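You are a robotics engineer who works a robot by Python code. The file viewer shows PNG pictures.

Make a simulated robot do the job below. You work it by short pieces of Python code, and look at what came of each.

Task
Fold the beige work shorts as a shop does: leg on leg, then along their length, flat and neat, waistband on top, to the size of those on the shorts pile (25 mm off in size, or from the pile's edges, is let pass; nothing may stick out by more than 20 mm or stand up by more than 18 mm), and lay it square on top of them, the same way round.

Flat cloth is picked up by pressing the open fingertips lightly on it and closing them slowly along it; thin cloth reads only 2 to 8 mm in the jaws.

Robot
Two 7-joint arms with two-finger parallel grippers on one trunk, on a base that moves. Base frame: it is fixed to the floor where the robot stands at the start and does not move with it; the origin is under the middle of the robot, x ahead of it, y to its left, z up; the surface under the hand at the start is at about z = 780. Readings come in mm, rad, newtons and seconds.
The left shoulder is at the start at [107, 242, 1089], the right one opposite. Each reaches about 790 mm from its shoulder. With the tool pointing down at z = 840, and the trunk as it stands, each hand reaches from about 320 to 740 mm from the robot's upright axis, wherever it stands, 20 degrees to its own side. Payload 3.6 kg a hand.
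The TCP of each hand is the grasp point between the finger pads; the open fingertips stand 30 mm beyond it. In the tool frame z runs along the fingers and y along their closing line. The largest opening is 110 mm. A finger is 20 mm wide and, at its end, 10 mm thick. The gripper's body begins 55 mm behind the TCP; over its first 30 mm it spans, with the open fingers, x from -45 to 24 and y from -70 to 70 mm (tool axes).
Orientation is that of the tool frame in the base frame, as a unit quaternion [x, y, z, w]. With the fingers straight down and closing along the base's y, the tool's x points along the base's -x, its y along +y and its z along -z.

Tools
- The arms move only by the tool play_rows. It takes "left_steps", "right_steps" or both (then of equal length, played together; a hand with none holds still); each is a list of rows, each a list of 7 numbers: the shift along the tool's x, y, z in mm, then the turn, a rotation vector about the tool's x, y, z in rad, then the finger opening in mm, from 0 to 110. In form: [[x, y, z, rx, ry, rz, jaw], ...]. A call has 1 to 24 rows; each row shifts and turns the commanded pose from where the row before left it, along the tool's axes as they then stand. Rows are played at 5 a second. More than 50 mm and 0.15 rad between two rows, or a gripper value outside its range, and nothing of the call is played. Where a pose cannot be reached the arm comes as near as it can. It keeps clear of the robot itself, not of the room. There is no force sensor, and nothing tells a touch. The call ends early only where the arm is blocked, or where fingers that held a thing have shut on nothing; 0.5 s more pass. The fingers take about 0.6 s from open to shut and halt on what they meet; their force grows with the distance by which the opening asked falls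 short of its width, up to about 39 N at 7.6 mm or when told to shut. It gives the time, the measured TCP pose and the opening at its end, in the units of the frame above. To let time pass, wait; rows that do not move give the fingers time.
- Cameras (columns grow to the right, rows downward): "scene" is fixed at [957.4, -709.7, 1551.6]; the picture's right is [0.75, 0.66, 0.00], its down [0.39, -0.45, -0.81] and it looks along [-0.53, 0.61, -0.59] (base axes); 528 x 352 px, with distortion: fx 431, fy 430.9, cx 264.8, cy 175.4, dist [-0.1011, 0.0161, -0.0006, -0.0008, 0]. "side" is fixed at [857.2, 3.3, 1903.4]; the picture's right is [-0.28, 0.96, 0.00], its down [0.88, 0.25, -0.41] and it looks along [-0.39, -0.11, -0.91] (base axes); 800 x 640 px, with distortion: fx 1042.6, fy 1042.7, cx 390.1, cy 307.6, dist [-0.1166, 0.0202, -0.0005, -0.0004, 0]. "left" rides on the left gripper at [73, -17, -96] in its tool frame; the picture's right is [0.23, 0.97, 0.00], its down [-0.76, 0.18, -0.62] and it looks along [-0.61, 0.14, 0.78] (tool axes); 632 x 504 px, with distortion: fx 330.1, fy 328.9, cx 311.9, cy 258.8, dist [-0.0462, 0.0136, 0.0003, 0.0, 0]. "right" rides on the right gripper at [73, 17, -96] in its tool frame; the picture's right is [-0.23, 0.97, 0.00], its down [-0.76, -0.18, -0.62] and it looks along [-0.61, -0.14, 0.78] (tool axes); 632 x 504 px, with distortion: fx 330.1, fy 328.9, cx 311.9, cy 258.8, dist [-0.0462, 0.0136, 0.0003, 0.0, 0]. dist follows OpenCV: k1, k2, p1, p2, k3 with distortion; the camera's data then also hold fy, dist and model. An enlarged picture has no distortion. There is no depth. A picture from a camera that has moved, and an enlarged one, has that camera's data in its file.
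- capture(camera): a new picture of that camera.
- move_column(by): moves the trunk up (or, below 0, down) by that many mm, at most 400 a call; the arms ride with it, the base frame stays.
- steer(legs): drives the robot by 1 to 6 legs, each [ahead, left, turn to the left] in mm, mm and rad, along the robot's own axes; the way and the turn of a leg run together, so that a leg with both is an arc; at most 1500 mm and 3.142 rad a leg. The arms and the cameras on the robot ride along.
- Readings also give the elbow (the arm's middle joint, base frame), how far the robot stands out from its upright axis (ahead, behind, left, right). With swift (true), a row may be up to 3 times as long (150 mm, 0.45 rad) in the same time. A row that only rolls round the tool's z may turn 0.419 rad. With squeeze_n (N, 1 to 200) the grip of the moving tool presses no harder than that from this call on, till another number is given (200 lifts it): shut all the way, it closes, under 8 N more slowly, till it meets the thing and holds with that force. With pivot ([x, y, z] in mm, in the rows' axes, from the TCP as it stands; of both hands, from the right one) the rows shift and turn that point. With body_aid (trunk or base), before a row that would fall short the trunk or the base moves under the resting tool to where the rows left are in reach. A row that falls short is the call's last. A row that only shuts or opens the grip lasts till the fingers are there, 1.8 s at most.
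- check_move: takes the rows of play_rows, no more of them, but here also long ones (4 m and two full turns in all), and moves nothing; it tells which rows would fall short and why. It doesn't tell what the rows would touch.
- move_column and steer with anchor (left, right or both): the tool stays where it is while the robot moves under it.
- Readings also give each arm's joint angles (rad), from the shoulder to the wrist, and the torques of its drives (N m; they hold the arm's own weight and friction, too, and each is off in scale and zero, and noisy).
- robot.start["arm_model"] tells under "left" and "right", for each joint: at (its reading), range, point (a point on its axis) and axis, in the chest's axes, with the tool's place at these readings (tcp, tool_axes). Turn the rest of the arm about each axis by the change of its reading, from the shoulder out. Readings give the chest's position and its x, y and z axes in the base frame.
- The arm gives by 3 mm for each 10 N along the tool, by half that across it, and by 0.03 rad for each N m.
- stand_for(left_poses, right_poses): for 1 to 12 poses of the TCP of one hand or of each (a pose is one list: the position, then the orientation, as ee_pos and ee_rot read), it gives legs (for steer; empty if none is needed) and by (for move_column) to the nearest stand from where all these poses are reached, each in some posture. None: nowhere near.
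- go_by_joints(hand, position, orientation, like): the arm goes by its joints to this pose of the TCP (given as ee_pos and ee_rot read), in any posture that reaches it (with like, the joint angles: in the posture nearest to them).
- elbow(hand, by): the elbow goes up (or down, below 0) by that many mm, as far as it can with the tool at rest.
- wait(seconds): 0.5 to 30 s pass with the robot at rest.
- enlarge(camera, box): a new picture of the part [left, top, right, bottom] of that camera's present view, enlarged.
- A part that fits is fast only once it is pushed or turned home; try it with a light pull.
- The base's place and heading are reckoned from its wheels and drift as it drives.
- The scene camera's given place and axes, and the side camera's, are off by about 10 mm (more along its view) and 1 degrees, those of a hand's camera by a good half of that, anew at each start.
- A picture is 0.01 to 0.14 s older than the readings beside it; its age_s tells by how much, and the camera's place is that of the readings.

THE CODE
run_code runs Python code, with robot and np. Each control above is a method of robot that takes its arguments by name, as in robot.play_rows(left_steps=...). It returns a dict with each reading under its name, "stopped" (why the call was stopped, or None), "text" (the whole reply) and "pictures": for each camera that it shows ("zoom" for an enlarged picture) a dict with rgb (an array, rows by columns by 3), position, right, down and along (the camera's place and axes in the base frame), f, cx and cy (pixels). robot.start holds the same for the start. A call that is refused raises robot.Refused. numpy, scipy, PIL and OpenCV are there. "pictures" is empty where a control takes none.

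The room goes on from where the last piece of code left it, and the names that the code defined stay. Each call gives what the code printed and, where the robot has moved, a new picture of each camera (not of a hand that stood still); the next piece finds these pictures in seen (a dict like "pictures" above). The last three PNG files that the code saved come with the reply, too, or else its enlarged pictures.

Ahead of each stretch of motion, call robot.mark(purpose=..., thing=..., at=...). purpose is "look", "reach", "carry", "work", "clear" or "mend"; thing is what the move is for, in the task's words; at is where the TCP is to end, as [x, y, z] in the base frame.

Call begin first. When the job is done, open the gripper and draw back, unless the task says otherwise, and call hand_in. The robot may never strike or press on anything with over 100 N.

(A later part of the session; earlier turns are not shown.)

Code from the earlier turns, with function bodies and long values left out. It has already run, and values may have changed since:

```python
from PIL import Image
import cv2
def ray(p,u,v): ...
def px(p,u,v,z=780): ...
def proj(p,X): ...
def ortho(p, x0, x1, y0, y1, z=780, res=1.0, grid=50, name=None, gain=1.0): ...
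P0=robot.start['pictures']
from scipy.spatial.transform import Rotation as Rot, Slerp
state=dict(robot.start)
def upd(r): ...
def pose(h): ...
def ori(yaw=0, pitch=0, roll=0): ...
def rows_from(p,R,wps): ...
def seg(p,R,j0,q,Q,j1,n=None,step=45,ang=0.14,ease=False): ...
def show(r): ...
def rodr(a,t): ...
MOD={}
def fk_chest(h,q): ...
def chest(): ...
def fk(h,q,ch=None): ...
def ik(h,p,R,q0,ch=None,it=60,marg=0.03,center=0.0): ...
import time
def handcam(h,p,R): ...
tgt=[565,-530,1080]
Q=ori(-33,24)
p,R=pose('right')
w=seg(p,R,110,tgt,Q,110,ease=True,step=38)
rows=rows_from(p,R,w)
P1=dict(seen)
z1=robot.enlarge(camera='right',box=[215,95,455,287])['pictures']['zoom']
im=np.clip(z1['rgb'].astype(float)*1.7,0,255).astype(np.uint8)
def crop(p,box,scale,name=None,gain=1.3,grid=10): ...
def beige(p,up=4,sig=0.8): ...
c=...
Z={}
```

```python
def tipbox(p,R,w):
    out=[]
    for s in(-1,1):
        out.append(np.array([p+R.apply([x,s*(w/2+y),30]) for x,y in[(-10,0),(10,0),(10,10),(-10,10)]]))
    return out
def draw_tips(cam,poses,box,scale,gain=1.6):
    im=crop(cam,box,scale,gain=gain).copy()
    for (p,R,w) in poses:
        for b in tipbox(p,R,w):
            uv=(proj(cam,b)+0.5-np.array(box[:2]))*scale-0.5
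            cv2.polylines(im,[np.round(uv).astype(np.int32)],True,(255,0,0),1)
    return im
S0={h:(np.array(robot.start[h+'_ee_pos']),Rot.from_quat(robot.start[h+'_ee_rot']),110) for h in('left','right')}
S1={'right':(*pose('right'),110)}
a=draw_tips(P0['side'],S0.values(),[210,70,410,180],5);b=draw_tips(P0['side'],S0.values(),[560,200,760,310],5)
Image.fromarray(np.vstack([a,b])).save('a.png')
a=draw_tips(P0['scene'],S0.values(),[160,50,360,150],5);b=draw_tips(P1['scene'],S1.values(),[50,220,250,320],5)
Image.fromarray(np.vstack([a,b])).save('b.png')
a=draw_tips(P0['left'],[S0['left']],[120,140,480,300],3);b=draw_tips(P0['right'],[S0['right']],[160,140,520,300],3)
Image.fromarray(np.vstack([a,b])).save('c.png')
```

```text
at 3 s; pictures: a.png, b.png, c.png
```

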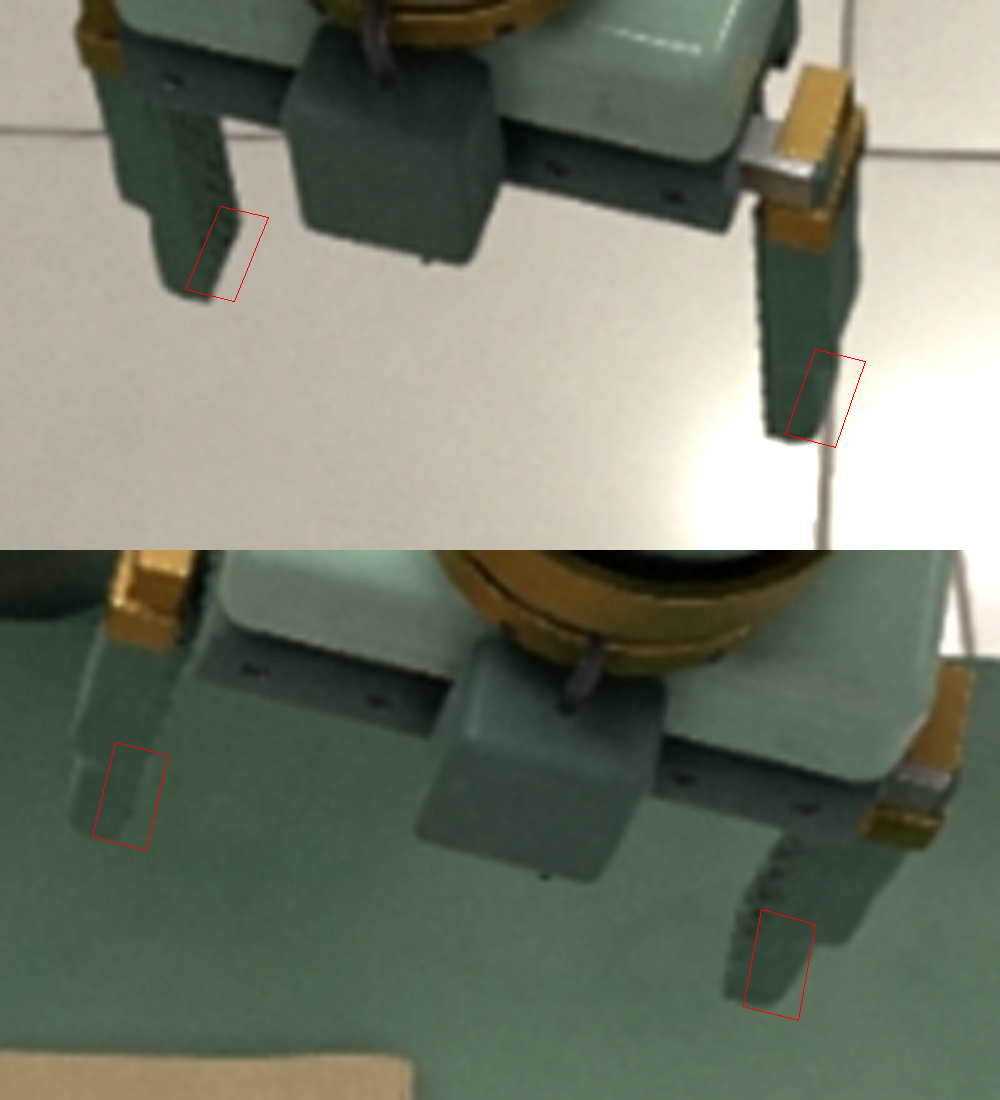

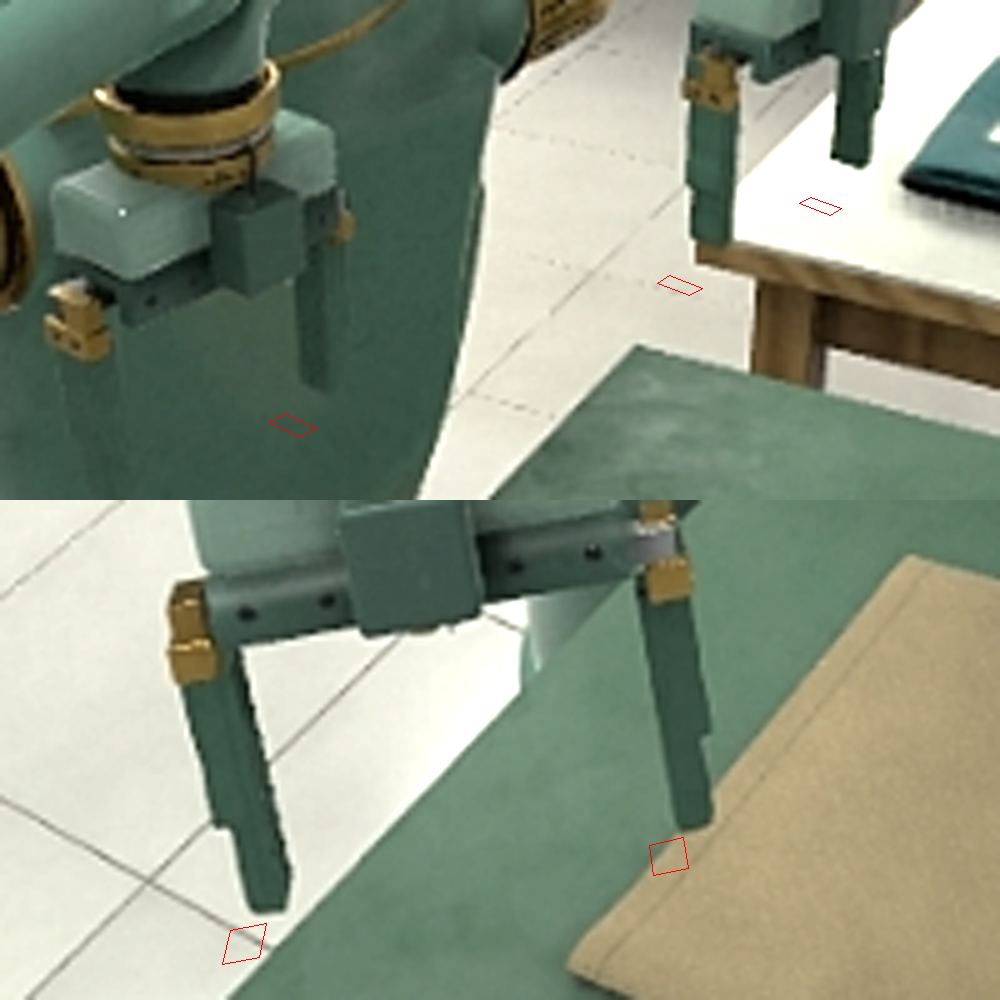

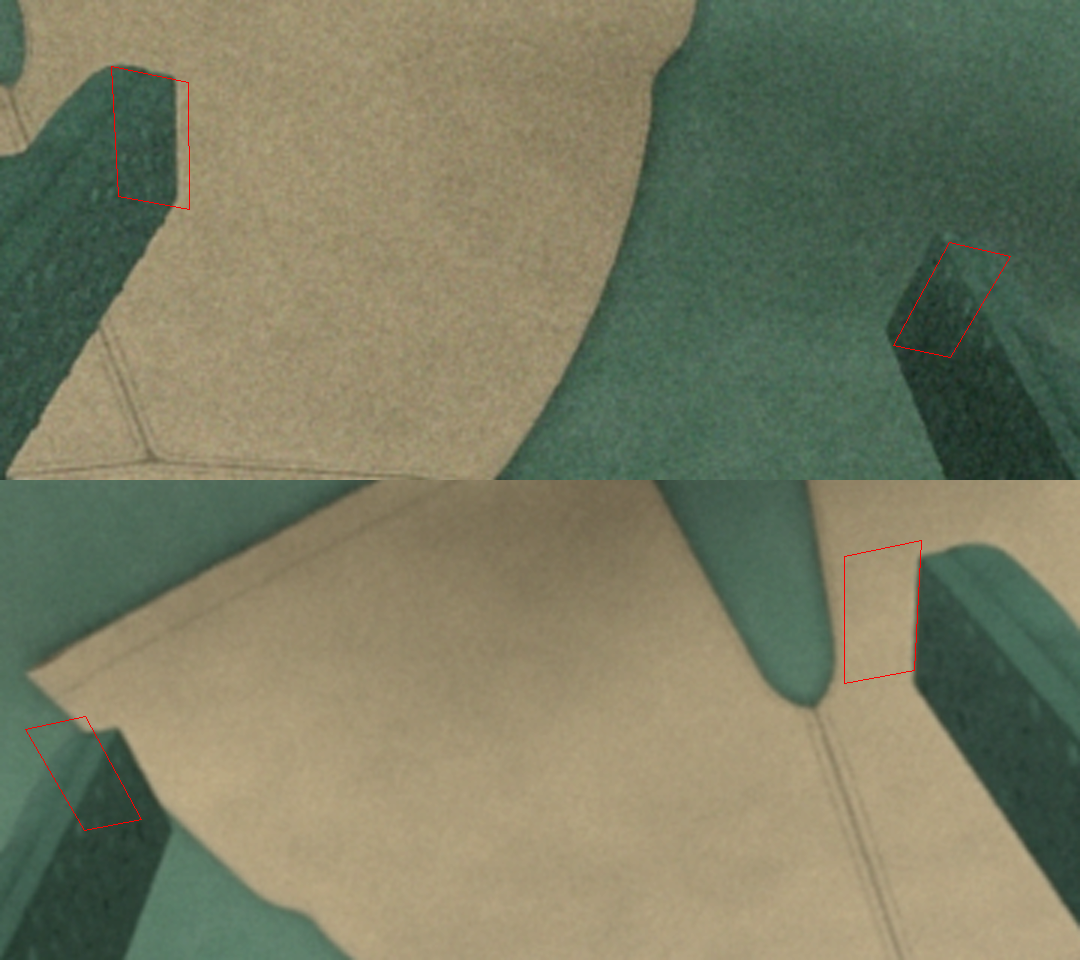

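```python
from scipy.optimize import least_squares
from scipy.spatial import cKDTree
def contour(p,thr,up=4,sig=0.7,minlen=200):
    f=beige(p,up,sig)
    m=(f>thr).astype(np.uint8)
    cs,_=cv2.findContours(m,cv2.RETR_EXTERNAL,cv2.CHAIN_APPROX_NONE)
    cs=[(c[:,0,:]+0.5)/up-0.5 for c in cs if len(c)>minlen]
    return cs
def inpoly(pts,poly):
    poly=np.array(poly,np.float32)
    return np.array([cv2.pointPolygonTest(poly,(float(a),float(b)),False)>0 for a,b in pts])
CT={}
CT['side']=np.vstack(contour(P1['side'],-0.005)); CT['side']=CT['side'][inpoly(CT['side'],[(60,270),(700,290),(700,636),(60,636)])]
c=np.vstack(contour(P0['scene'],-0.03)); CT['scene']=c[inpoly(c,[(150,320),(280,150),(460,225),(430,348),(200,348)])]
c=np.vstack(contour(P0['right'],-0.035)); CT['right']=c[inpoly(c,[(160,200),(540,3),(628,3),(628,60),(455,100),(455,230),(400,300),(360,340),(300,335),(225,270),(225,245),(190,217),(170,220)])|inpoly(c,[(385,330),(530,305),(530,316),(390,342)])]
c=np.vstack(contour(P0['left'],-0.04)); CT['left']=c[inpoly(c,[(20,3),(110,3),(140,150),(130,172),(100,172)])|inpoly(c,[(350,3),(400,3),(360,200),(300,300),(275,295),(320,200)])]
ims=[]
for k in CT:
    im=(P1 if k=='side' else P0)[k]['rgb'].copy()
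    for a,b in CT[k]: im[int(round(b)),int(round(a))]=(255,0,0)
    ims.append(cv2.resize(im,(632,504)))
Image.fromarray(np.vstack([np.hstack(ims[:2]),np.hstack(ims[2:])])).save('a.png')
a=crop(P0['scene'],[270,105,310,135],12);b=crop(P0['scene'],[485,160,525,190],12)
c=crop(P1['right'],[20,210,60,240],12);d=crop(P1['right'],[355,265,395,295],12)
e=crop(P0['right'],[445,298,485,328],12);f=crop(P0['scene'],[380,265,420,295],12)
Image.fromarray(np.vstack([np.hstack([a,b]),np.hstack([c,d]),np.hstack([e,f])])).save('b.png')
```

```text
at 3 s; pictures: a.png, b.png
```

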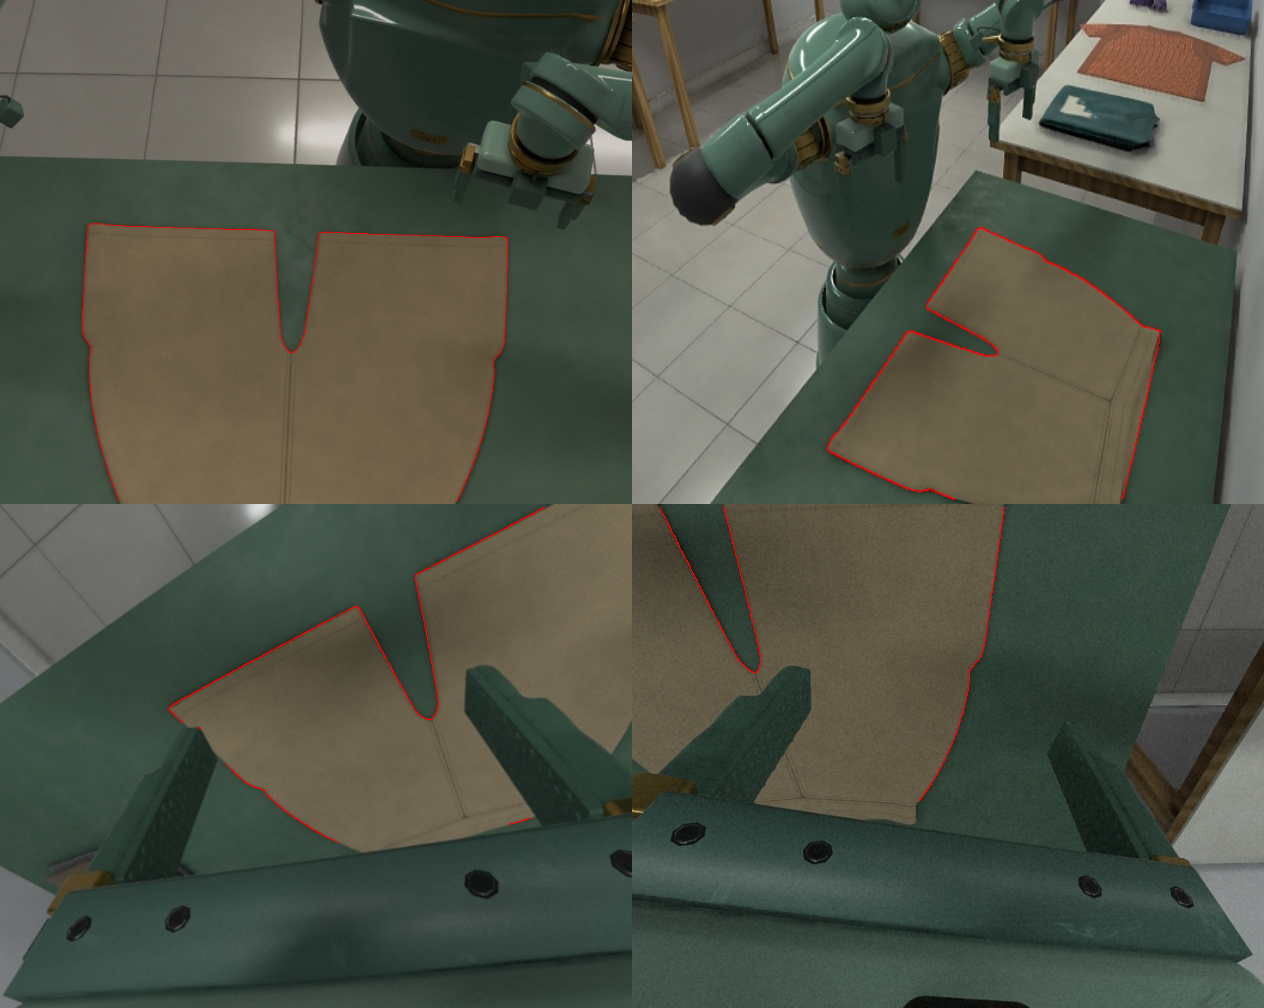

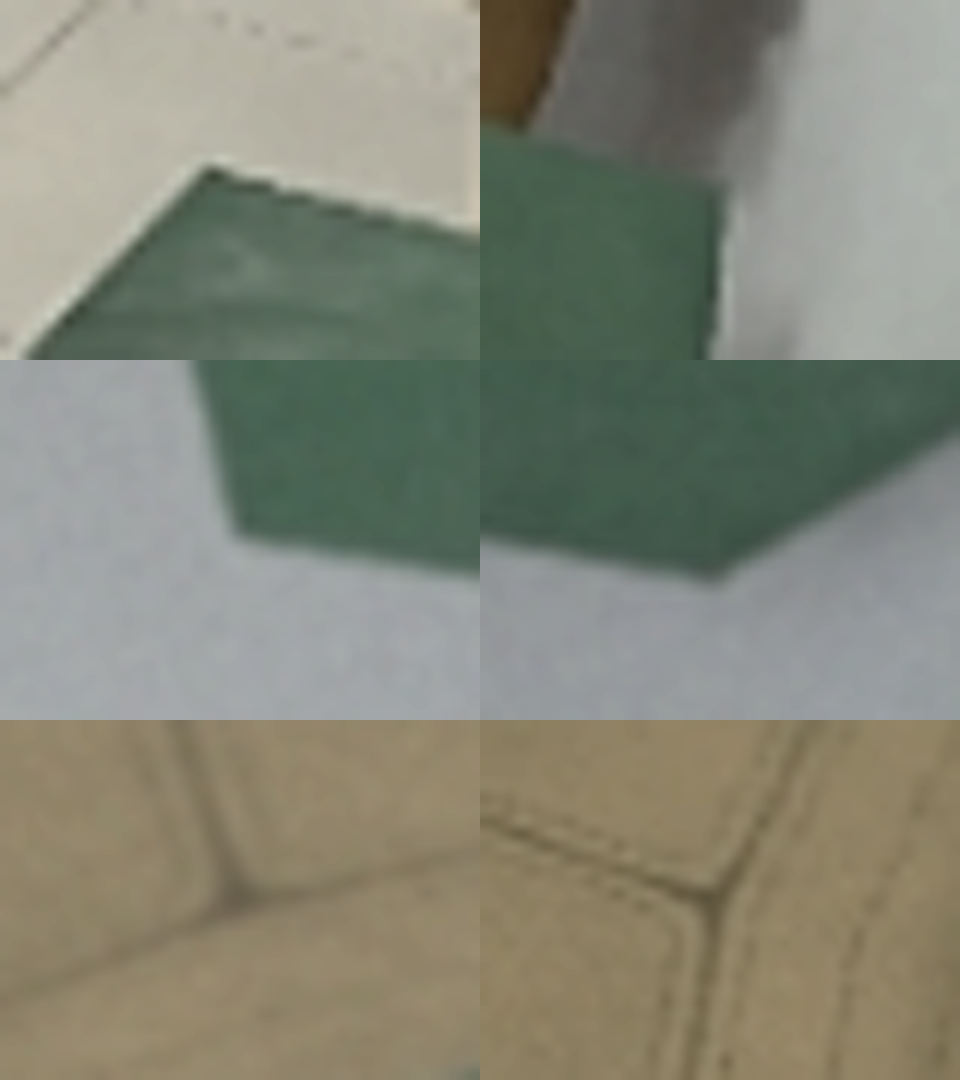

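```python
from scipy.ndimage import map_coordinates, gaussian_filter
def edgepts(p,a,b,n=12,hw=7,mode='lum'):
    im=p['rgb'].astype(float)
    f=gaussian_filter(im[...,0] if mode=='lum' else (im[...,1]-im[...,0]),0.7)
    a=np.array(a,float);b=np.array(b,float);d=(b-a)/np.linalg.norm(b-a);nn=np.array([-d[1],d[0]])
    out=[];s=np.arange(-hw,hw+0.01,0.1)
    for t in np.linspace(0.03,0.97,n):
        c=a+(b-a)*t
        pr=np.mean([map_coordinates(f,[c[1]+d[1]*k+s*nn[1],c[0]+d[0]*k+s*nn[0]],order=3,mode='nearest') for k in(-2,-1,0,1,2)],0)
        g=np.abs(np.gradient(pr)); out.append(c+nn*s[np.argmax(g)])
    return np.array(out)
PIC={'side':P1['side'],'scene':P0['scene'],'left0':P0['left'],'right0':P0['right'],'right1':P1['right']}
HP={'left0':('left',S0['left']),'right0':('right',S0['right']),'right1':('right',S1['right'])}
EDG=[('side','near',edgepts(P1['side'],(0,199),(420,209))),('scene','near',edgepts(P0['scene'],(287,119),(235,174),5)),('scene','near',edgepts(P0['scene'],(150,264),(70,348),6)),
('right0','near',edgepts(P0['right'],(0,198),(240,26))),('right1','near',edgepts(P1['right'],(2,68),(39,224),6)),
('scene','far',edgepts(P0['scene'],(505,177),(487,350),mode='g')),('right1','far',edgepts(P1['right'],(376,283),(465,229),5)),('right1','far',edgepts(P1['right'],(535,186),(628,131),5)),
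('scene','left',edgepts(P0['scene'],(289,119),(503,175),mode='g')),('left0','left',edgepts(P0['left'],(595,3),(503,232),mode='g')),
('right1','right',edgepts(P1['right'],(42,224),(160,245),5)),('right1','right',edgepts(P1['right'],(225,256),(372,282),6)),('right0','right',edgepts(P0['right'],(2,363),(42,386),4))]
def un(pt,org,sc): return (np.array(pt,float)+0.5)/sc-0.5+np.array(org)
TIP=[('left0',S0['left'],[10,-55,30],un((176,77),(120,140),3)),('left0',S0['left'],[-10,-55,30],un((177,202),(120,140),3)),('left0',S0['left'],[10,55,30],un((940,236),(120,140),3)),('left0',S0['left'],[-10,55,30],un((886,331),(120,140),3)),
('right0',S0['right'],[10,-55,30],un((119,248),(160,140),3)),('right0',S0['right'],[-10,-55,30],un((172,344),(160,140),3)),('right0',S0['right'],[10,55,30],un((921,76),(160,140),3)),('right0',S0['right'],[-10,55,30],un((914,200),(160,140),3)),
('side',S0['right'],[10,-55,30],un((241,217),(210,70),5)),('side',S0['right'],[-10,-55,30],un((211,302),(210,70),5)),('side',S0['right'],[-10,55,30],un((765,437),(210,70),5)),
('side',S0['left'],[-10,-55,30],un((121,293),(560,200),5)),('side',S0['left'],[-10,55,30],un((724,447),(560,200),5)),
('scene',S0['left'],[-10,-65,30],un((722,247),(160,50),5)),('scene',S0['left'],[-10,55,30],un((862,168),(160,50),5)),('scene',S0['right'],[-10,55,30],un((326,393),(160,50),5)),
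('scene',S1['right'],[-10,-60,30],un((268.5,411),(50,220),5)),('scene',S1['right'],[-10,60,30],un((695,327),(50,220),5))]
Fobs=[('right0',un((238,897-720),(445,298),12)),('scene',un((712-480,900-720),(380,265),12)),('left0',proj(P0['left'],px(Z['l1'],(412+.5)/2-.5,(635+.5)/2-.5)))]
def corr_fixed(p,x):
    c=dict(p);D=Rot.from_rotvec(x[3:6]);c['position']=np.array(p['position'])+x[:3]
    for k in('right','down','along'): c[k]=D.apply(p[k])
    return c
def corr_hand(p,x,R,dp=np.zeros(6)):
    return corr_fixed(p,np.concatenate([R.apply(x[:3])+dp[:3],R.apply(x[3:6])+dp[3:]]))
keys=['left0','right0','right1']
def cams(x):
    C={'side':corr_fixed(PIC['side'],x[0:6]),'scene':corr_fixed(PIC['scene'],x[6:12])}
    for i,k in enumerate(keys):
        h,(p,R,_)=HP[k]
        C[k]=corr_hand(PIC[k],x[12:18] if h=='left' else x[18:24],R,x[33+6*i:39+6*i])
    return C
ref=CT['side']
sub={k:CT[k[:-1] if k[-1]=='0' else k][::40] for k in('scene','left0','right0')}
def res(x,verbose=False):
    C=cams(x);zt=780+x[24];th=np.radians(13.8)+x[25]
    U=np.array([np.cos(th),np.sin(th),0]);W=np.array([-np.sin(th),np.cos(th),0])
    out={}
    out['prior']=np.concatenate([x[0:3]/12,x[3:6]/0.015,x[6:9]/12,x[9:12]/0.015,x[12:15]/5,x[15:18]/0.008,x[18:21]/5,x[21:24]/0.008,[x[24]/5],*[np.concatenate([x[33+6*i:36+6*i]/2.5,x[36+6*i:39+6*i]/0.004]) for i in range(3)]])
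    e=[]
    for k,n,pts in EDG:
        X=px(C[k],pts[:,0],pts[:,1],zt); dist=np.linalg.norm(X-C[k]['position'],axis=1)
        v={'near':X@U-200-x[26],'far':X@U-950-x[27],'left':X@W-400-x[28],'right':X@W+1180-x[29]}[n]
        e.append(v/(dist/C[k]['f']*1.5))
    out['edge']=np.concatenate(e)
    e=[]
    for k,S,t,uv in TIP:
        X=S[0]+S[1].apply(t)
        i=[j for j,kk in enumerate(keys) if HP[kk][1] is S][0]
        X=X+x[33+6*i:36+6*i]
        e.append((proj(C[k],X)-uv)/(1.5 if k[-1]=='0' else 0.8))
    out['tip']=np.concatenate(e)
    F=np.array([780+x[30],-40+x[31],zt+4])
    out['F']=np.concatenate([(proj(C[k],F)-uv)/0.5 for k,uv in Fobs])
    Rf=px(C['side'],ref[::3,0],ref[::3,1],zt+3)[:,:2]; tr=cKDTree(Rf)
    e=[]
    for k,pts in sub.items():
        X=px(C[k],pts[:,0],pts[:,1],zt+3)[:,:2]
        d,i=tr.query(X,k=12)
        nb=Rf[i];m=nb.mean(1);cov=np.einsum('nki,nkj->nij',nb-m[:,None],nb-m[:,None]);nv=np.linalg.eigh(cov)[1][:,:,0]
        v=np.abs(((X-m)*nv).sum(1))
        v[X@U[:2]>690]=0
        e.append(v/2.5)
    out['ct']=np.concatenate(e)
    if verbose:
        for k,v in out.items(): print(k,len(v),np.sqrt((v**2).mean()).round(2),np.abs(v).max().round(2))
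    return np.concatenate(list(out.values()))
x=np.zeros(51)
sc=np.array(([10]*3+[.01]*3)*4+[5,.01,10,10,10,10,10,10,1]+([3]*3+[.004]*3)*3)
t=time.time()
sol=least_squares(res,x,x_scale=sc,loss='soft_l1',max_nfev=30,diff_step=None)
x=sol.x;res(x,True);print(time.time()-t)
np.set_printoptions(suppress=True,precision=3,linewidth=160)
print(x[:24].reshape(4,6));print(x[24:33]);print(x[33:].reshape(3,6))
XC=x.copy()
```

```text
prior 43 0.65 1.84
edge 102 0.16 0.4
tip 36 0.66 1.9
F 6 0.4 0.76
ct 204 0.47 5.18
2.8364531993865967
[[-3.336  4.148  0.004 -0.    -0.003  0.   ]
 [-3.431 -0.64  -3.284 -0.015 -0.011  0.011]
 [-0.332  1.674 -0.523  0.001 -0.002 -0.002]
 [-1.309 -5.902  6.121  0.01   0.003  0.008]]
[  2.409   0.007  -0.072 -16.304 -94.745   0.094 -10.728 -11.386 -18.906]
[[ 1.256 -0.77   3.351 -0.    -0.     0.001]
 [ 1.131 -0.024 -0.43   0.003 -0.001 -0.002]
 [-2.819  0.638 -3.265 -0.002  0.007 -0.002]]
at 3 s; pictures: none, as the robot has not moved
```

```python
TH=np.radians(13.8)+XC[25];ZT=780+XC[24]
RT=Rot.from_euler('z',TH)
def T2B(v): return RT.apply(np.array(v,float))
def B2T(v): return RT.inv().apply(np.array(v,float))
def toT(c):
    c=dict(c)
    for k in('position','right','down','along'): c[k]=B2T(c[k])
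    return c
C=cams(XC);CTb={k:toT(v) for k,v in C.items()}
print(np.degrees(TH),ZT)
a=ortho(CTb['side'],280,860,-560,130,z=ZT+3,res=0.7,gain=1.4,name='a.png')
b=ortho(CTb['scene'],280,860,-560,130,z=ZT+3,res=0.7,gain=1.4,name='b.png')
c=ortho(CTb['right0'],280,860,-560,130,z=ZT+3,res=0.7,gain=1.4,name='c.png')
```

```text
14.19937231141077 782.408987476489
at 3 s; pictures: a.png, b.png, c.png
```

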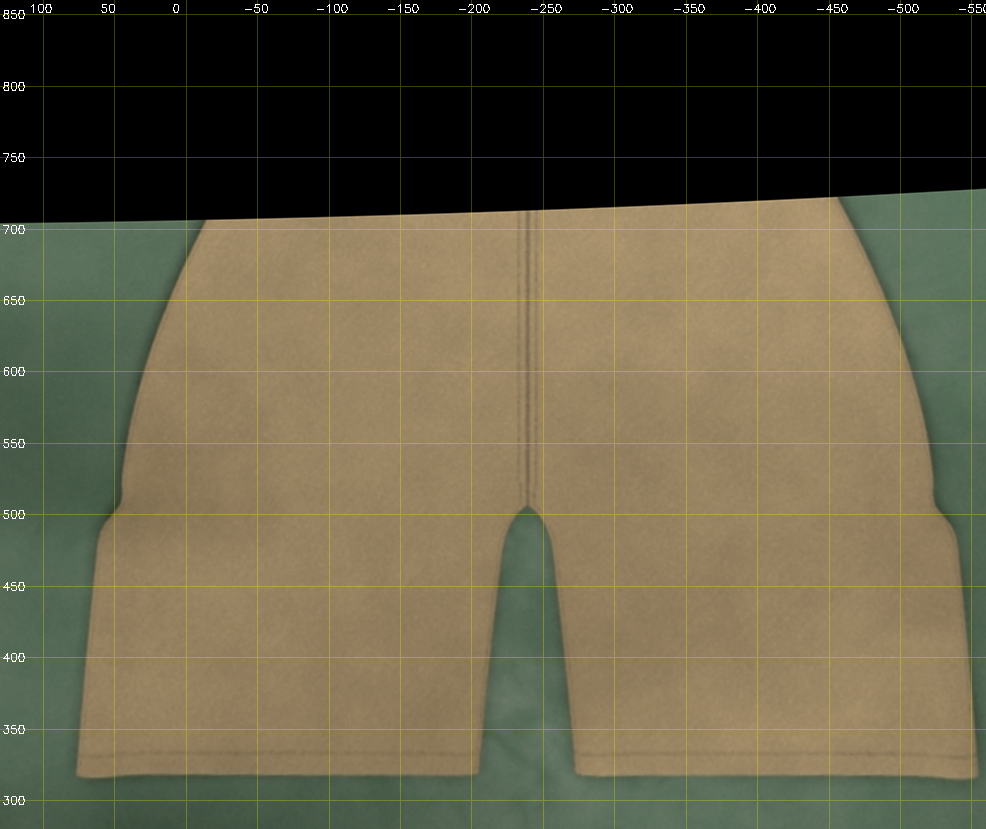

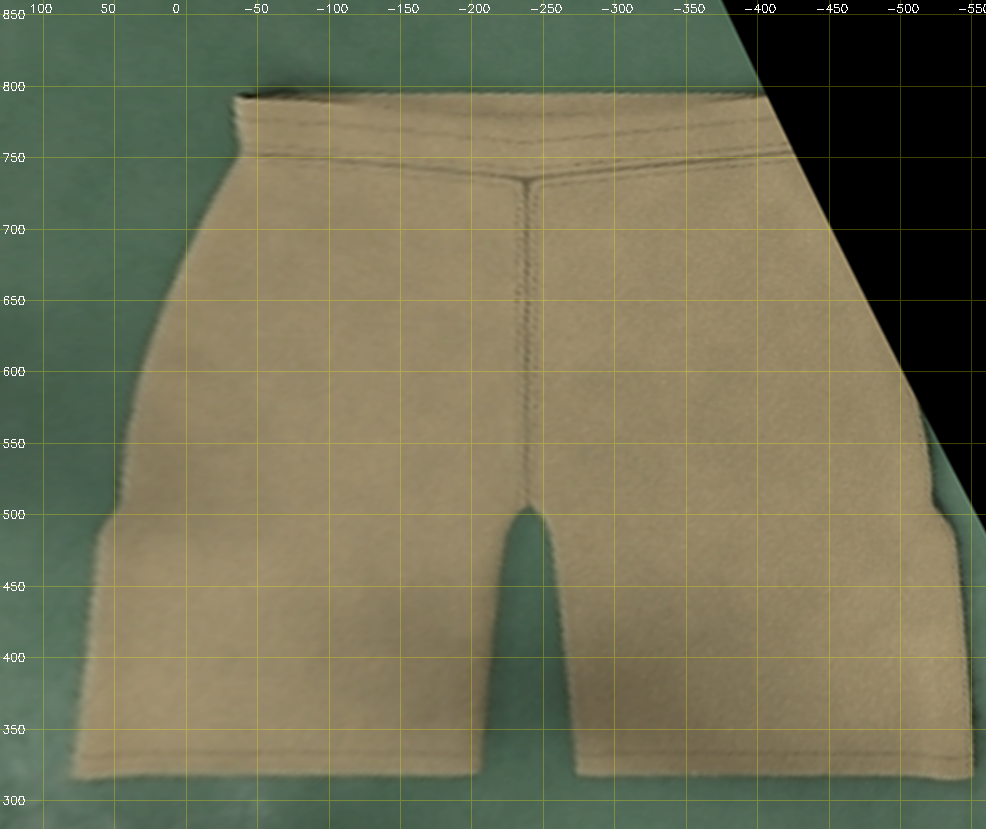

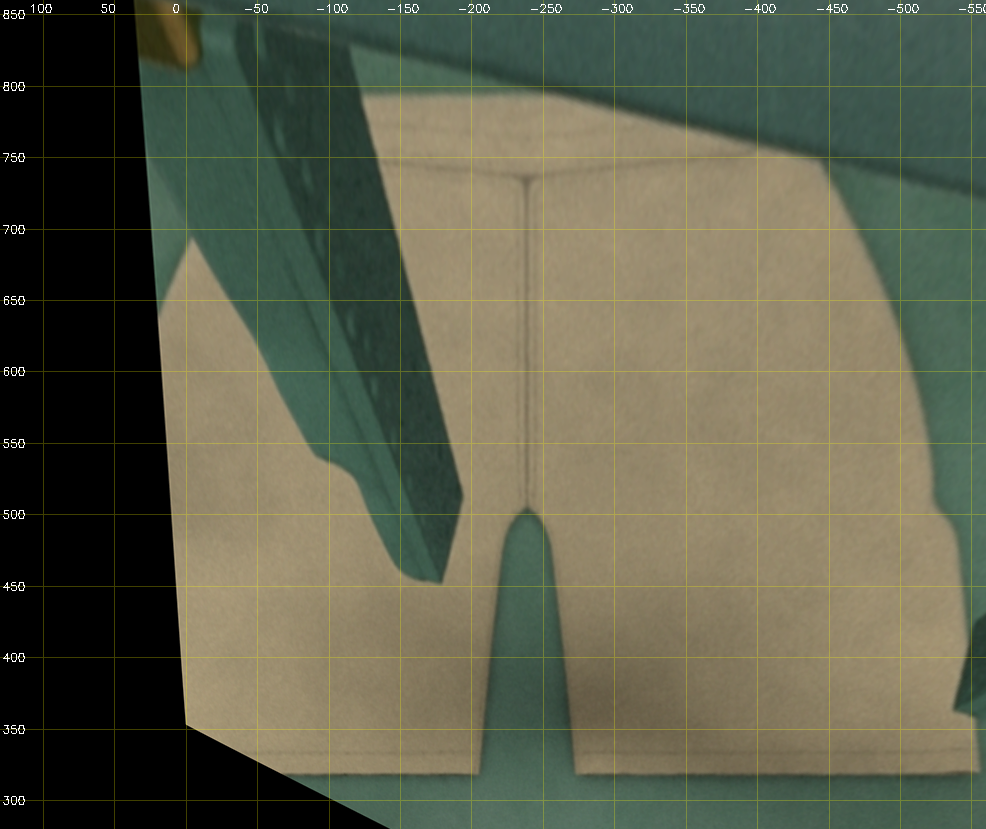

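```python
def fixz(z,h,R,dp=np.zeros(6)):
    return toT(corr_hand(z,XC[12:18] if h=='left' else XC[18:24],R,dp))
z1T=fixz(z1,'right',S1['right'][1],XC[45:51])
ortho(z1T,480,850,-1150,-750,z=ZT+25,res=0.4,name='a.png',gain=1.7,grid=25)
ZZ=[robot.enlarge(camera='right',box=b)['pictures']['zoom'] for b in([275,112,355,176],[385,155,465,219],[215,200,295,264],[290,215,390,295])]
ims=[np.clip(z['rgb'][::-1,::-1].astype(float)*2.0,0,255).astype(np.uint8) for z in ZZ]
print([i.shape for i in ims])
Image.fromarray(np.vstack([np.hstack([ims[3],ims[2]]),np.hstack([ims[1],ims[0]])])).save('b.png')
crop(P0['right'],[35,335,205,395],7,'c.png',2.0);
```

```text
[(504, 632, 3), (504, 632, 3), (504, 632, 3), (504, 632, 3)]
at 3 s; pictures: a.png, b.png, c.png
```

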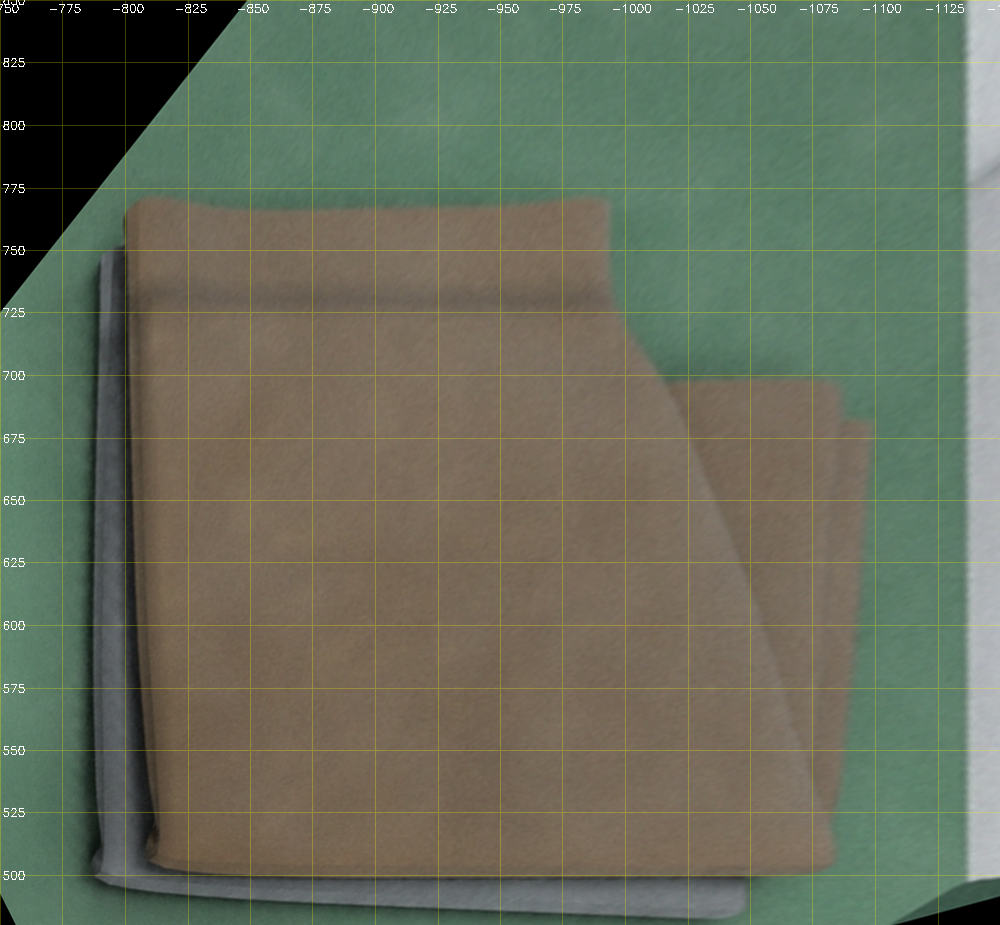

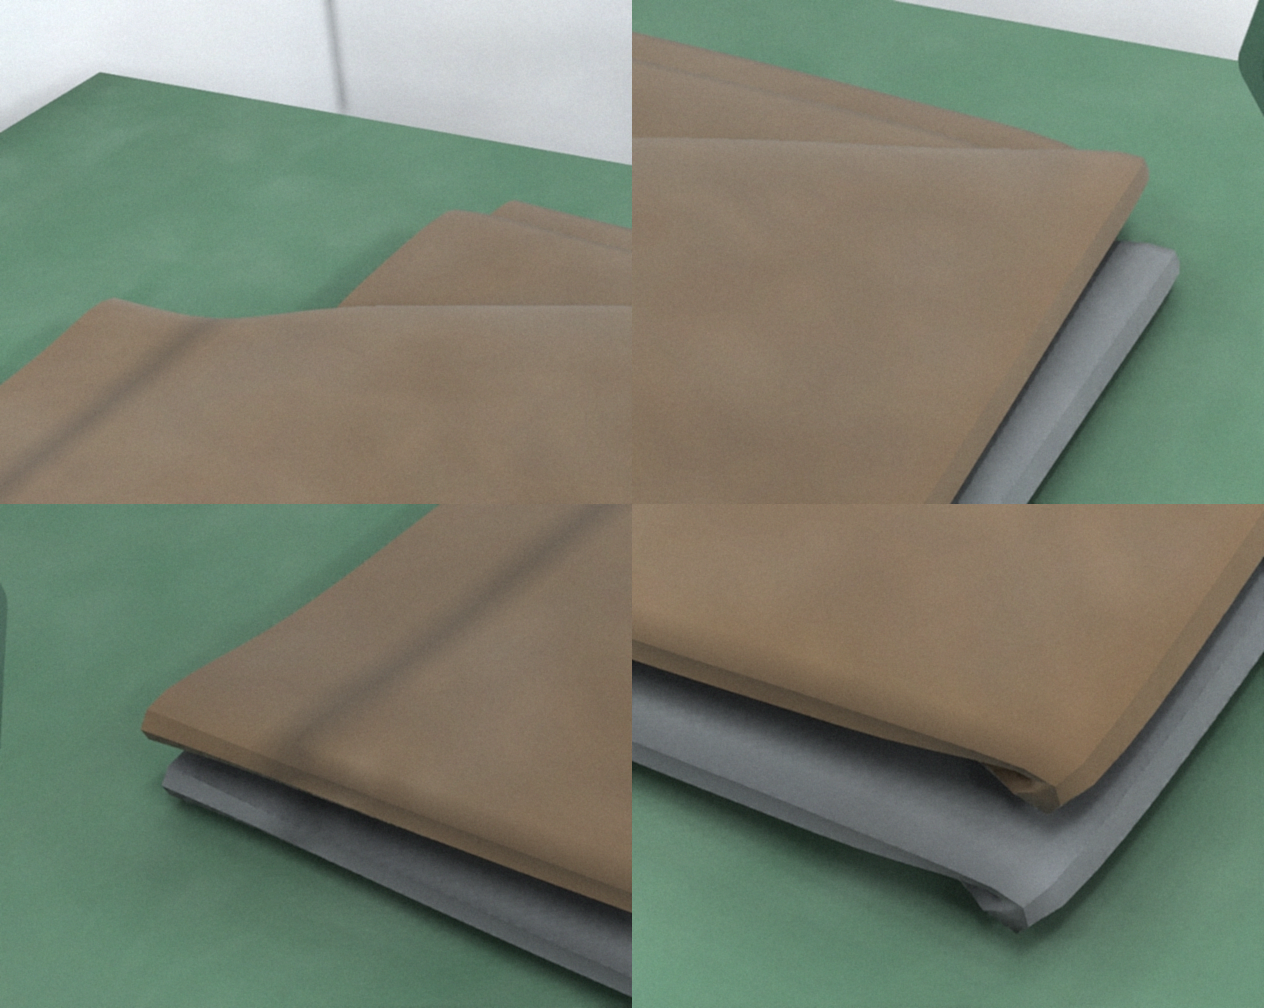

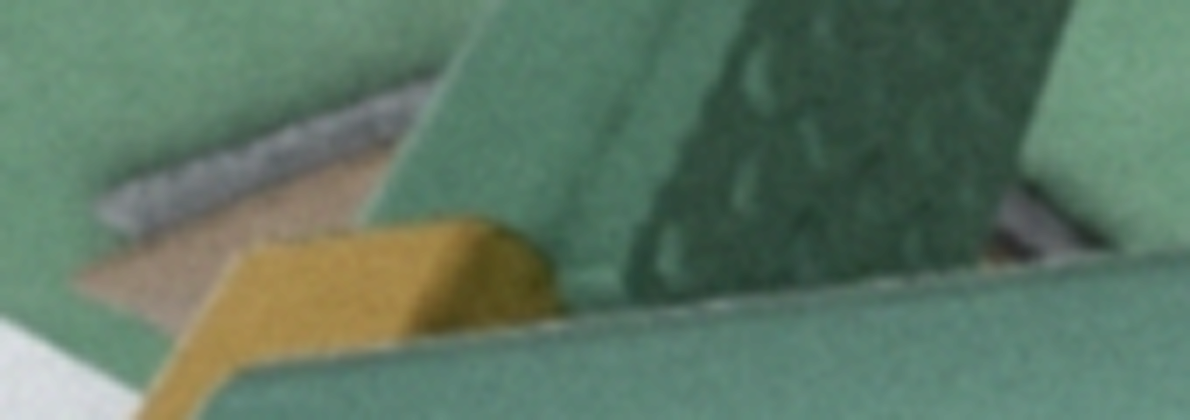

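```python
a=ortho(CTb['right0'],-900,900,-2200,200,z=0,res=2.5,grid=100,gain=1.3,name='a.png')
zz=robot.enlarge(camera='scene',box=[90,0,330,290])['pictures']['zoom']
zs=robot.enlarge(camera='side',box=[380,0,700,256])['pictures']['zoom']
crop(zz,[0,0,zz['rgb'].shape[1],zz['rgb'].shape[0]],2,'b.png',1.6);crop(zs,[0,0,800,640],1,'c.png',1.9)
print(zz['rgb'].shape)
```

```text
(354, 528, 3)
at 3 s; pictures: a.png, b.png, c.png
```

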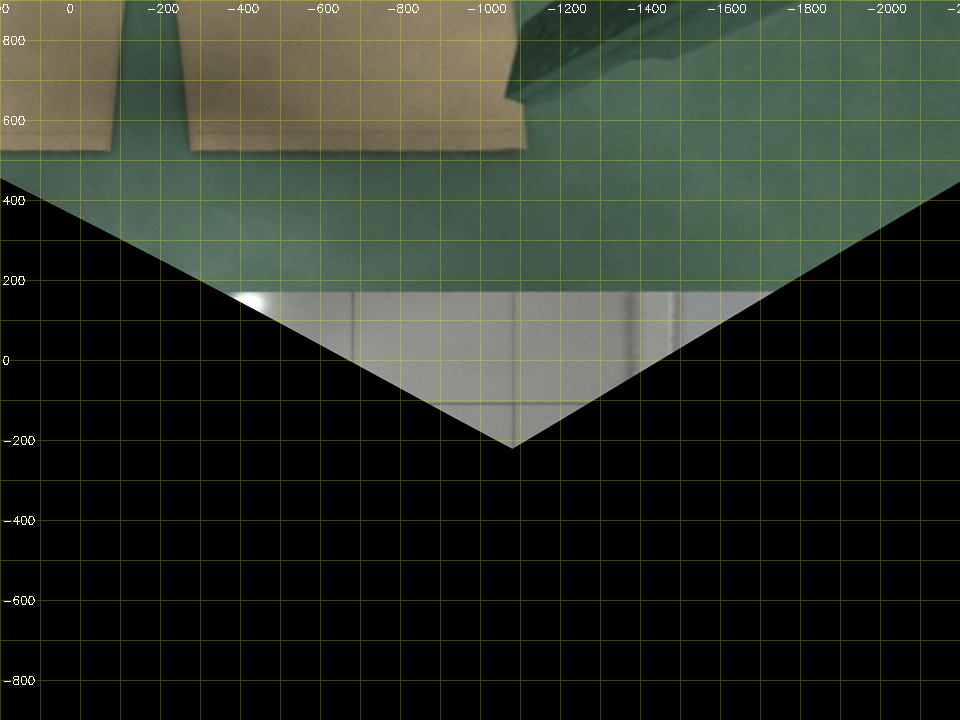

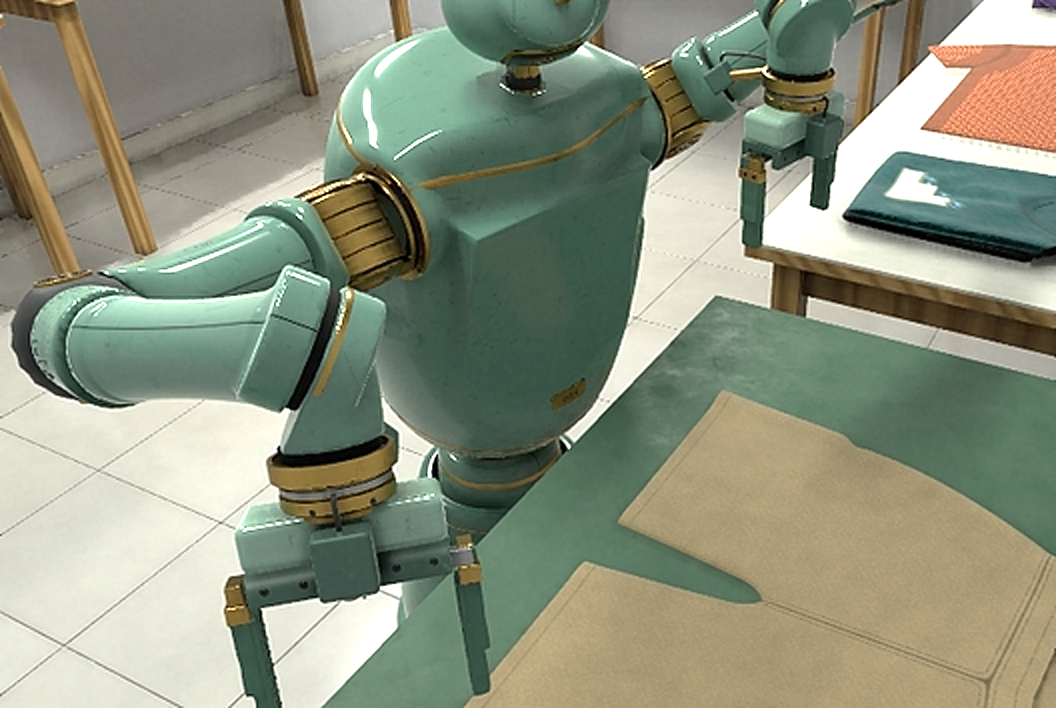

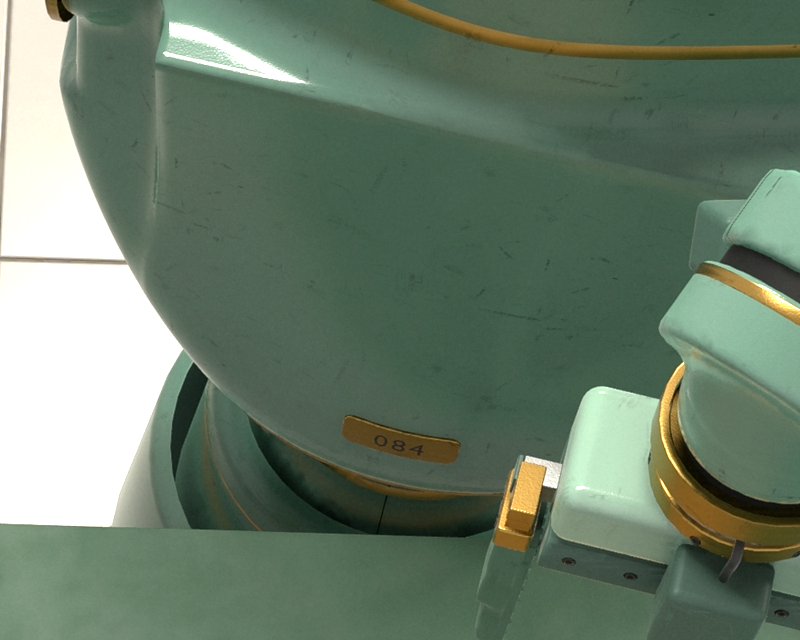

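```python
def tri(obs):
    A=np.zeros((3,3));b=np.zeros(3)
    for c,(u,v) in obs:
        d=ray(c,u,v)[0];d/=np.linalg.norm(d);M=np.eye(3)-np.outer(d,d);A+=M;b+=M@c['position']
    X=np.linalg.solve(A,b)
    return X,[np.linalg.norm(proj(c,X)-uv).round(1) for c,uv in obs]
zzc=corr_fixed(zz,XC[6:12]);zsc=corr_fixed(zs,XC[0:6])
print('plate',tri([(zzc,(569/2,393/2)),(zsc,(401,441))]))
print('corner',tri([(zzc,(476/2,239/2)),(zsc,(158,63))]))
print('trim',tri([(zzc,(570/2,148/2)),(zsc,(560,48))]))
def oriT(yaw=0,pitch=0,roll=0): return RT*ori(yaw,pitch,roll)
def pl(p,R): return [*map(float,p),*map(float,R.as_quat())]
for P in ([800,240,812],[900,240,812],[1000,240,812],[740,240,812],[700,240,812],[600,240,500],[600,240,1400]):
    print(P,robot.stand_for(left_poses=[pl(P,ori(-90))])['text'])
```

```text
plate (array([161.99 ,   1.019, 801.711]), [np.float64(0.1), np.float64(0.4)])
corner (array([ 186.266, -131.873, 1074.216]), [np.float64(0.3), np.float64(1.4)])
trim (array([ 169.949,   22.042, 1118.491]), [np.float64(1.0), np.float64(5.4)])
[800, 240, 812] legs: [[75.0, 0.0, 0.0], [0.0, 0.0, -0.524]]
by: 0.0
[900, 240, 812] legs: None
by: None
[1000, 240, 812] legs: None
by: None
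[740, 240, 812] legs: [[75.0, 0.0, 0.0], [0.0, 0.0, -0.524]]
by: 0.0
[700, 240, 812] legs: [[75.0, 0.0, 0.0], [0.0, 0.0, -0.262]]
by: 0.0
[600, 240, 500] legs: []
by: -200.0
[600, 240, 1400] legs: [[75.0, 0.0, 0.0], [0.0, 0.0, -0.262]]
by: 300.0
at 3 s; pictures: scene, side
```

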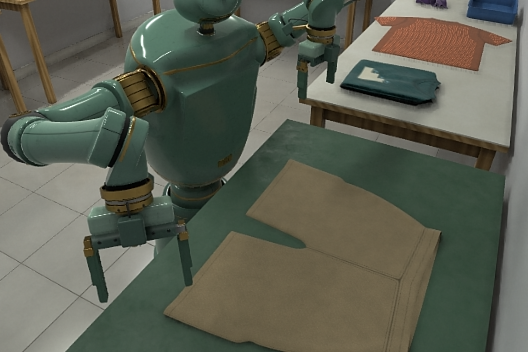

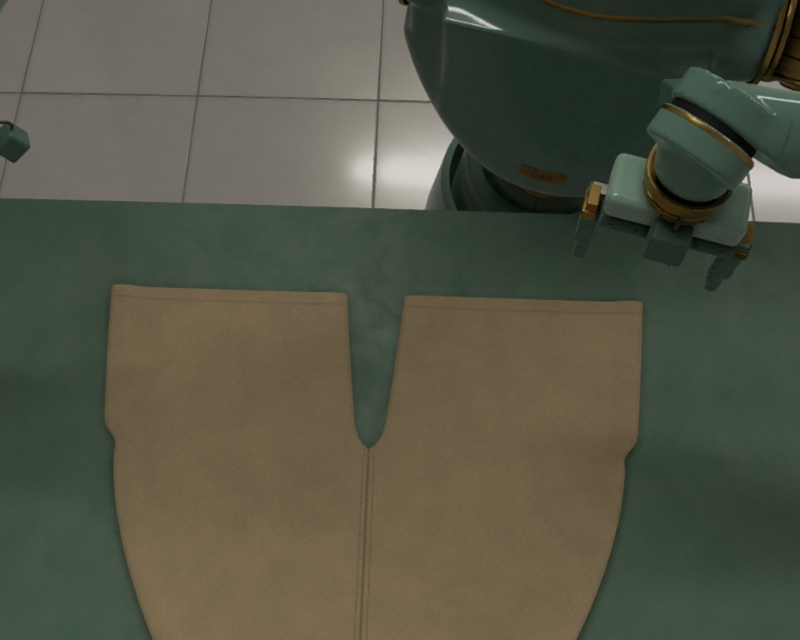

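```python
def Rx(d): return Rot.from_euler('x',d,degrees=True)
def Rz(d): return Rot.from_euler('z',d,degrees=True)
def Ry(d): return Rot.from_euler('y',d,degrees=True)
def hyp(p,R,st):
    # table pose -> pose in the present base frame as if the robot stood at st=(u,w,heading deg)
    bx,by,bh=state['robot x, y, heading']
    D=Rot.from_euler('z',bh)*Rz(-st[2])
    return D.apply(np.array(p,float)-[st[0],st[1],0])+[bx,by,0], D*R
def tcp_from_tip(tip,R): return np.array(tip,float)-R.apply([0,0,30])
rng=np.random.default_rng(0)
def solve_many(h,p,R,n=12):
    out=[]
    for i in range(n):
        q0=np.array(state[h+'_joint angles']) if i==0 else rng.uniform(MOD[h]['rng'][:,0]*0.8,MOD[h]['rng'][:,1]*0.8)
        q,e1,e2,pts=ik(h,p,R,q0,it=50,center=0.1)
        if e1<1 and e2<0.01: out.append((q,pts[3]))
    return out
def track(h,poses,q0):
    q=np.array(q0);p0,R0_,_,_=fk(h,q);R0_=Rot.from_matrix(R0_);out=[]
    for p,R in poses:
        worst=0
        for a,b,_ in seg(p0,R0_,0,p,R,0):
            q,e1,e2,pts=ik(h,a,b,q,center=0.1,it=25);worst=max(worst,e1)
        out.append((q.round(2),round(e1,1),round(worst,1),pts[3].round()));p0,R0_=p,R
    return out
print('near hand (left), dw = lateral place from the robot axis')
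for lean in(0,-25,-40):
  for dw in(0,-50,-100,-150,-200):
    R=ori(-90,lean);p,Q=hyp(tcp_from_tip([350,dw,795],R),R,(0,0,0))
    o=track('left',[(p,Q)],state['left_joint angles'])[0]
    print(lean,dw,*o)
print('far hand (right)')
for pit in(30,40):
  for dw in(-100,0,50,100,150):
    R=ori(0,pit);p,Q=hyp(tcp_from_tip([770,dw,785],R),R,(0,0,0))
    o=track('right',[(p,Q)],state['right_joint angles'])[0]
    print(pit,dw,*o)
```

```text
near hand (left), dw = lateral place from the robot axis
0 0 [ 1.68  0.21 -1.72  2.11  1.93 -1.8   0.91] 0.0 0.0 [ 415.  278. 1044.]
0 -50 [ 1.68  0.05 -1.7   1.96  1.95 -1.81  0.92] 0.0 0.0 [ 417.  228. 1042.]
0 -100 [ 1.66 -0.11 -1.69  1.78  1.97 -1.82  0.9 ] 0.0 0.0 [ 410.  180. 1038.]
0 -150 [ 1.63 -0.26 -1.66  1.58  1.98 -1.85  0.86] 0.0 0.0 [ 396.  133. 1032.]
0 -200 [ 1.58 -0.37 -1.64  1.37  1.94 -1.87  0.82] 19.8 19.8 [ 379.  101. 1023.]
-25 0 [ 1.84 -0.14 -1.89  1.79  2.35 -2.04  1.03] 0.0 0.0 [ 413.  172. 1086.]
-25 -50 [ 1.8  -0.28 -1.86  1.59  2.4  -2.11  1.02] 0.0 0.0 [ 399.  128. 1075.]
-25 -100 [ 1.44 -0.37 -1.58  1.38  2.56 -2.83  1.47] 5.1 5.1 [368. 101. 987.]
-25 -150 [ 1.49 -0.37 -1.6   1.33  2.15 -2.38  1.04] 39.4 39.4 [372. 101. 999.]
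-25 -200 [ 1.51 -0.37 -1.59  1.27  2.04 -2.27  0.97] 83.2 83.2 [ 374.  101. 1004.]
-40 0 [ 1.86 -0.34 -2.02  1.56  2.62 -2.23  1.07] 0.0 0.9 [ 393.  113. 1089.]
-40 -50 [ 1.6  -0.37 -1.8   1.38  2.83 -2.83  1.52] 10.0 10.0 [ 380.  102. 1024.]
-40 -100 [ 1.6  -0.37 -1.74  1.37  2.83 -2.83  1.52] 50.1 50.1 [ 380.  101. 1024.]
-40 -150 [ 1.5  -0.37 -1.66  1.35  2.66 -2.83  1.47] 80.1 80.1 [ 373.  101. 1000.]
-40 -200 [ 1.45 -0.37 -1.6   1.35  2.58 -2.83  1.45] 118.1 118.1 [369. 101. 989.]
far hand (right)
30 -100 [ 1.74  0.11 -1.92  0.79 -2.05  1.03 -2.55] 0.0 0.0 [ 419. -249. 1056.]
30 0 [ 1.66 -0.26 -1.92  0.31 -1.96  1.07 -2.7 ] 7.7 7.7 [ 396. -134. 1034.]
30 50 [ 1.6  -0.37 -1.92  0.06 -1.92  1.09 -2.78] 66.7 66.7 [ 379. -103. 1020.]
30 100 [ 1.6  -0.37 -1.57  0.34 -2.43  1.13 -2.58] 42.7 42.7 [ 381. -102. 1029.]
30 150 [ 1.56 -0.37 -1.46  0.41 -2.61  1.18 -2.51] 73.8 73.8 [ 379. -102. 1023.]
40 -100 [ 1.76  0.19 -2.    1.03 -2.34  0.92 -2.15] 0.0 0.0 [ 417. -275. 1060.]
40 0 [ 1.7  -0.13 -1.99  0.68 -2.25  0.96 -2.24] 0.0 0.0 [ 410. -176. 1043.]
40 50 [ 1.57 -0.37 -1.65  0.26 -2.46  0.98 -2.48] 4.1 4.1 [ 378. -102. 1018.]
40 100 [ 1.55 -0.37 -1.57  0.39 -2.64  1.04 -2.39] 27.3 27.3 [ 377. -102. 1016.]
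40 150 [ 1.59 -0.37 -1.75  0.46 -2.53  1.05 -2.26] 63.1 63.1 [ 379. -102. 1021.]
at 3 s; pictures: none, as the robot has not moved
```

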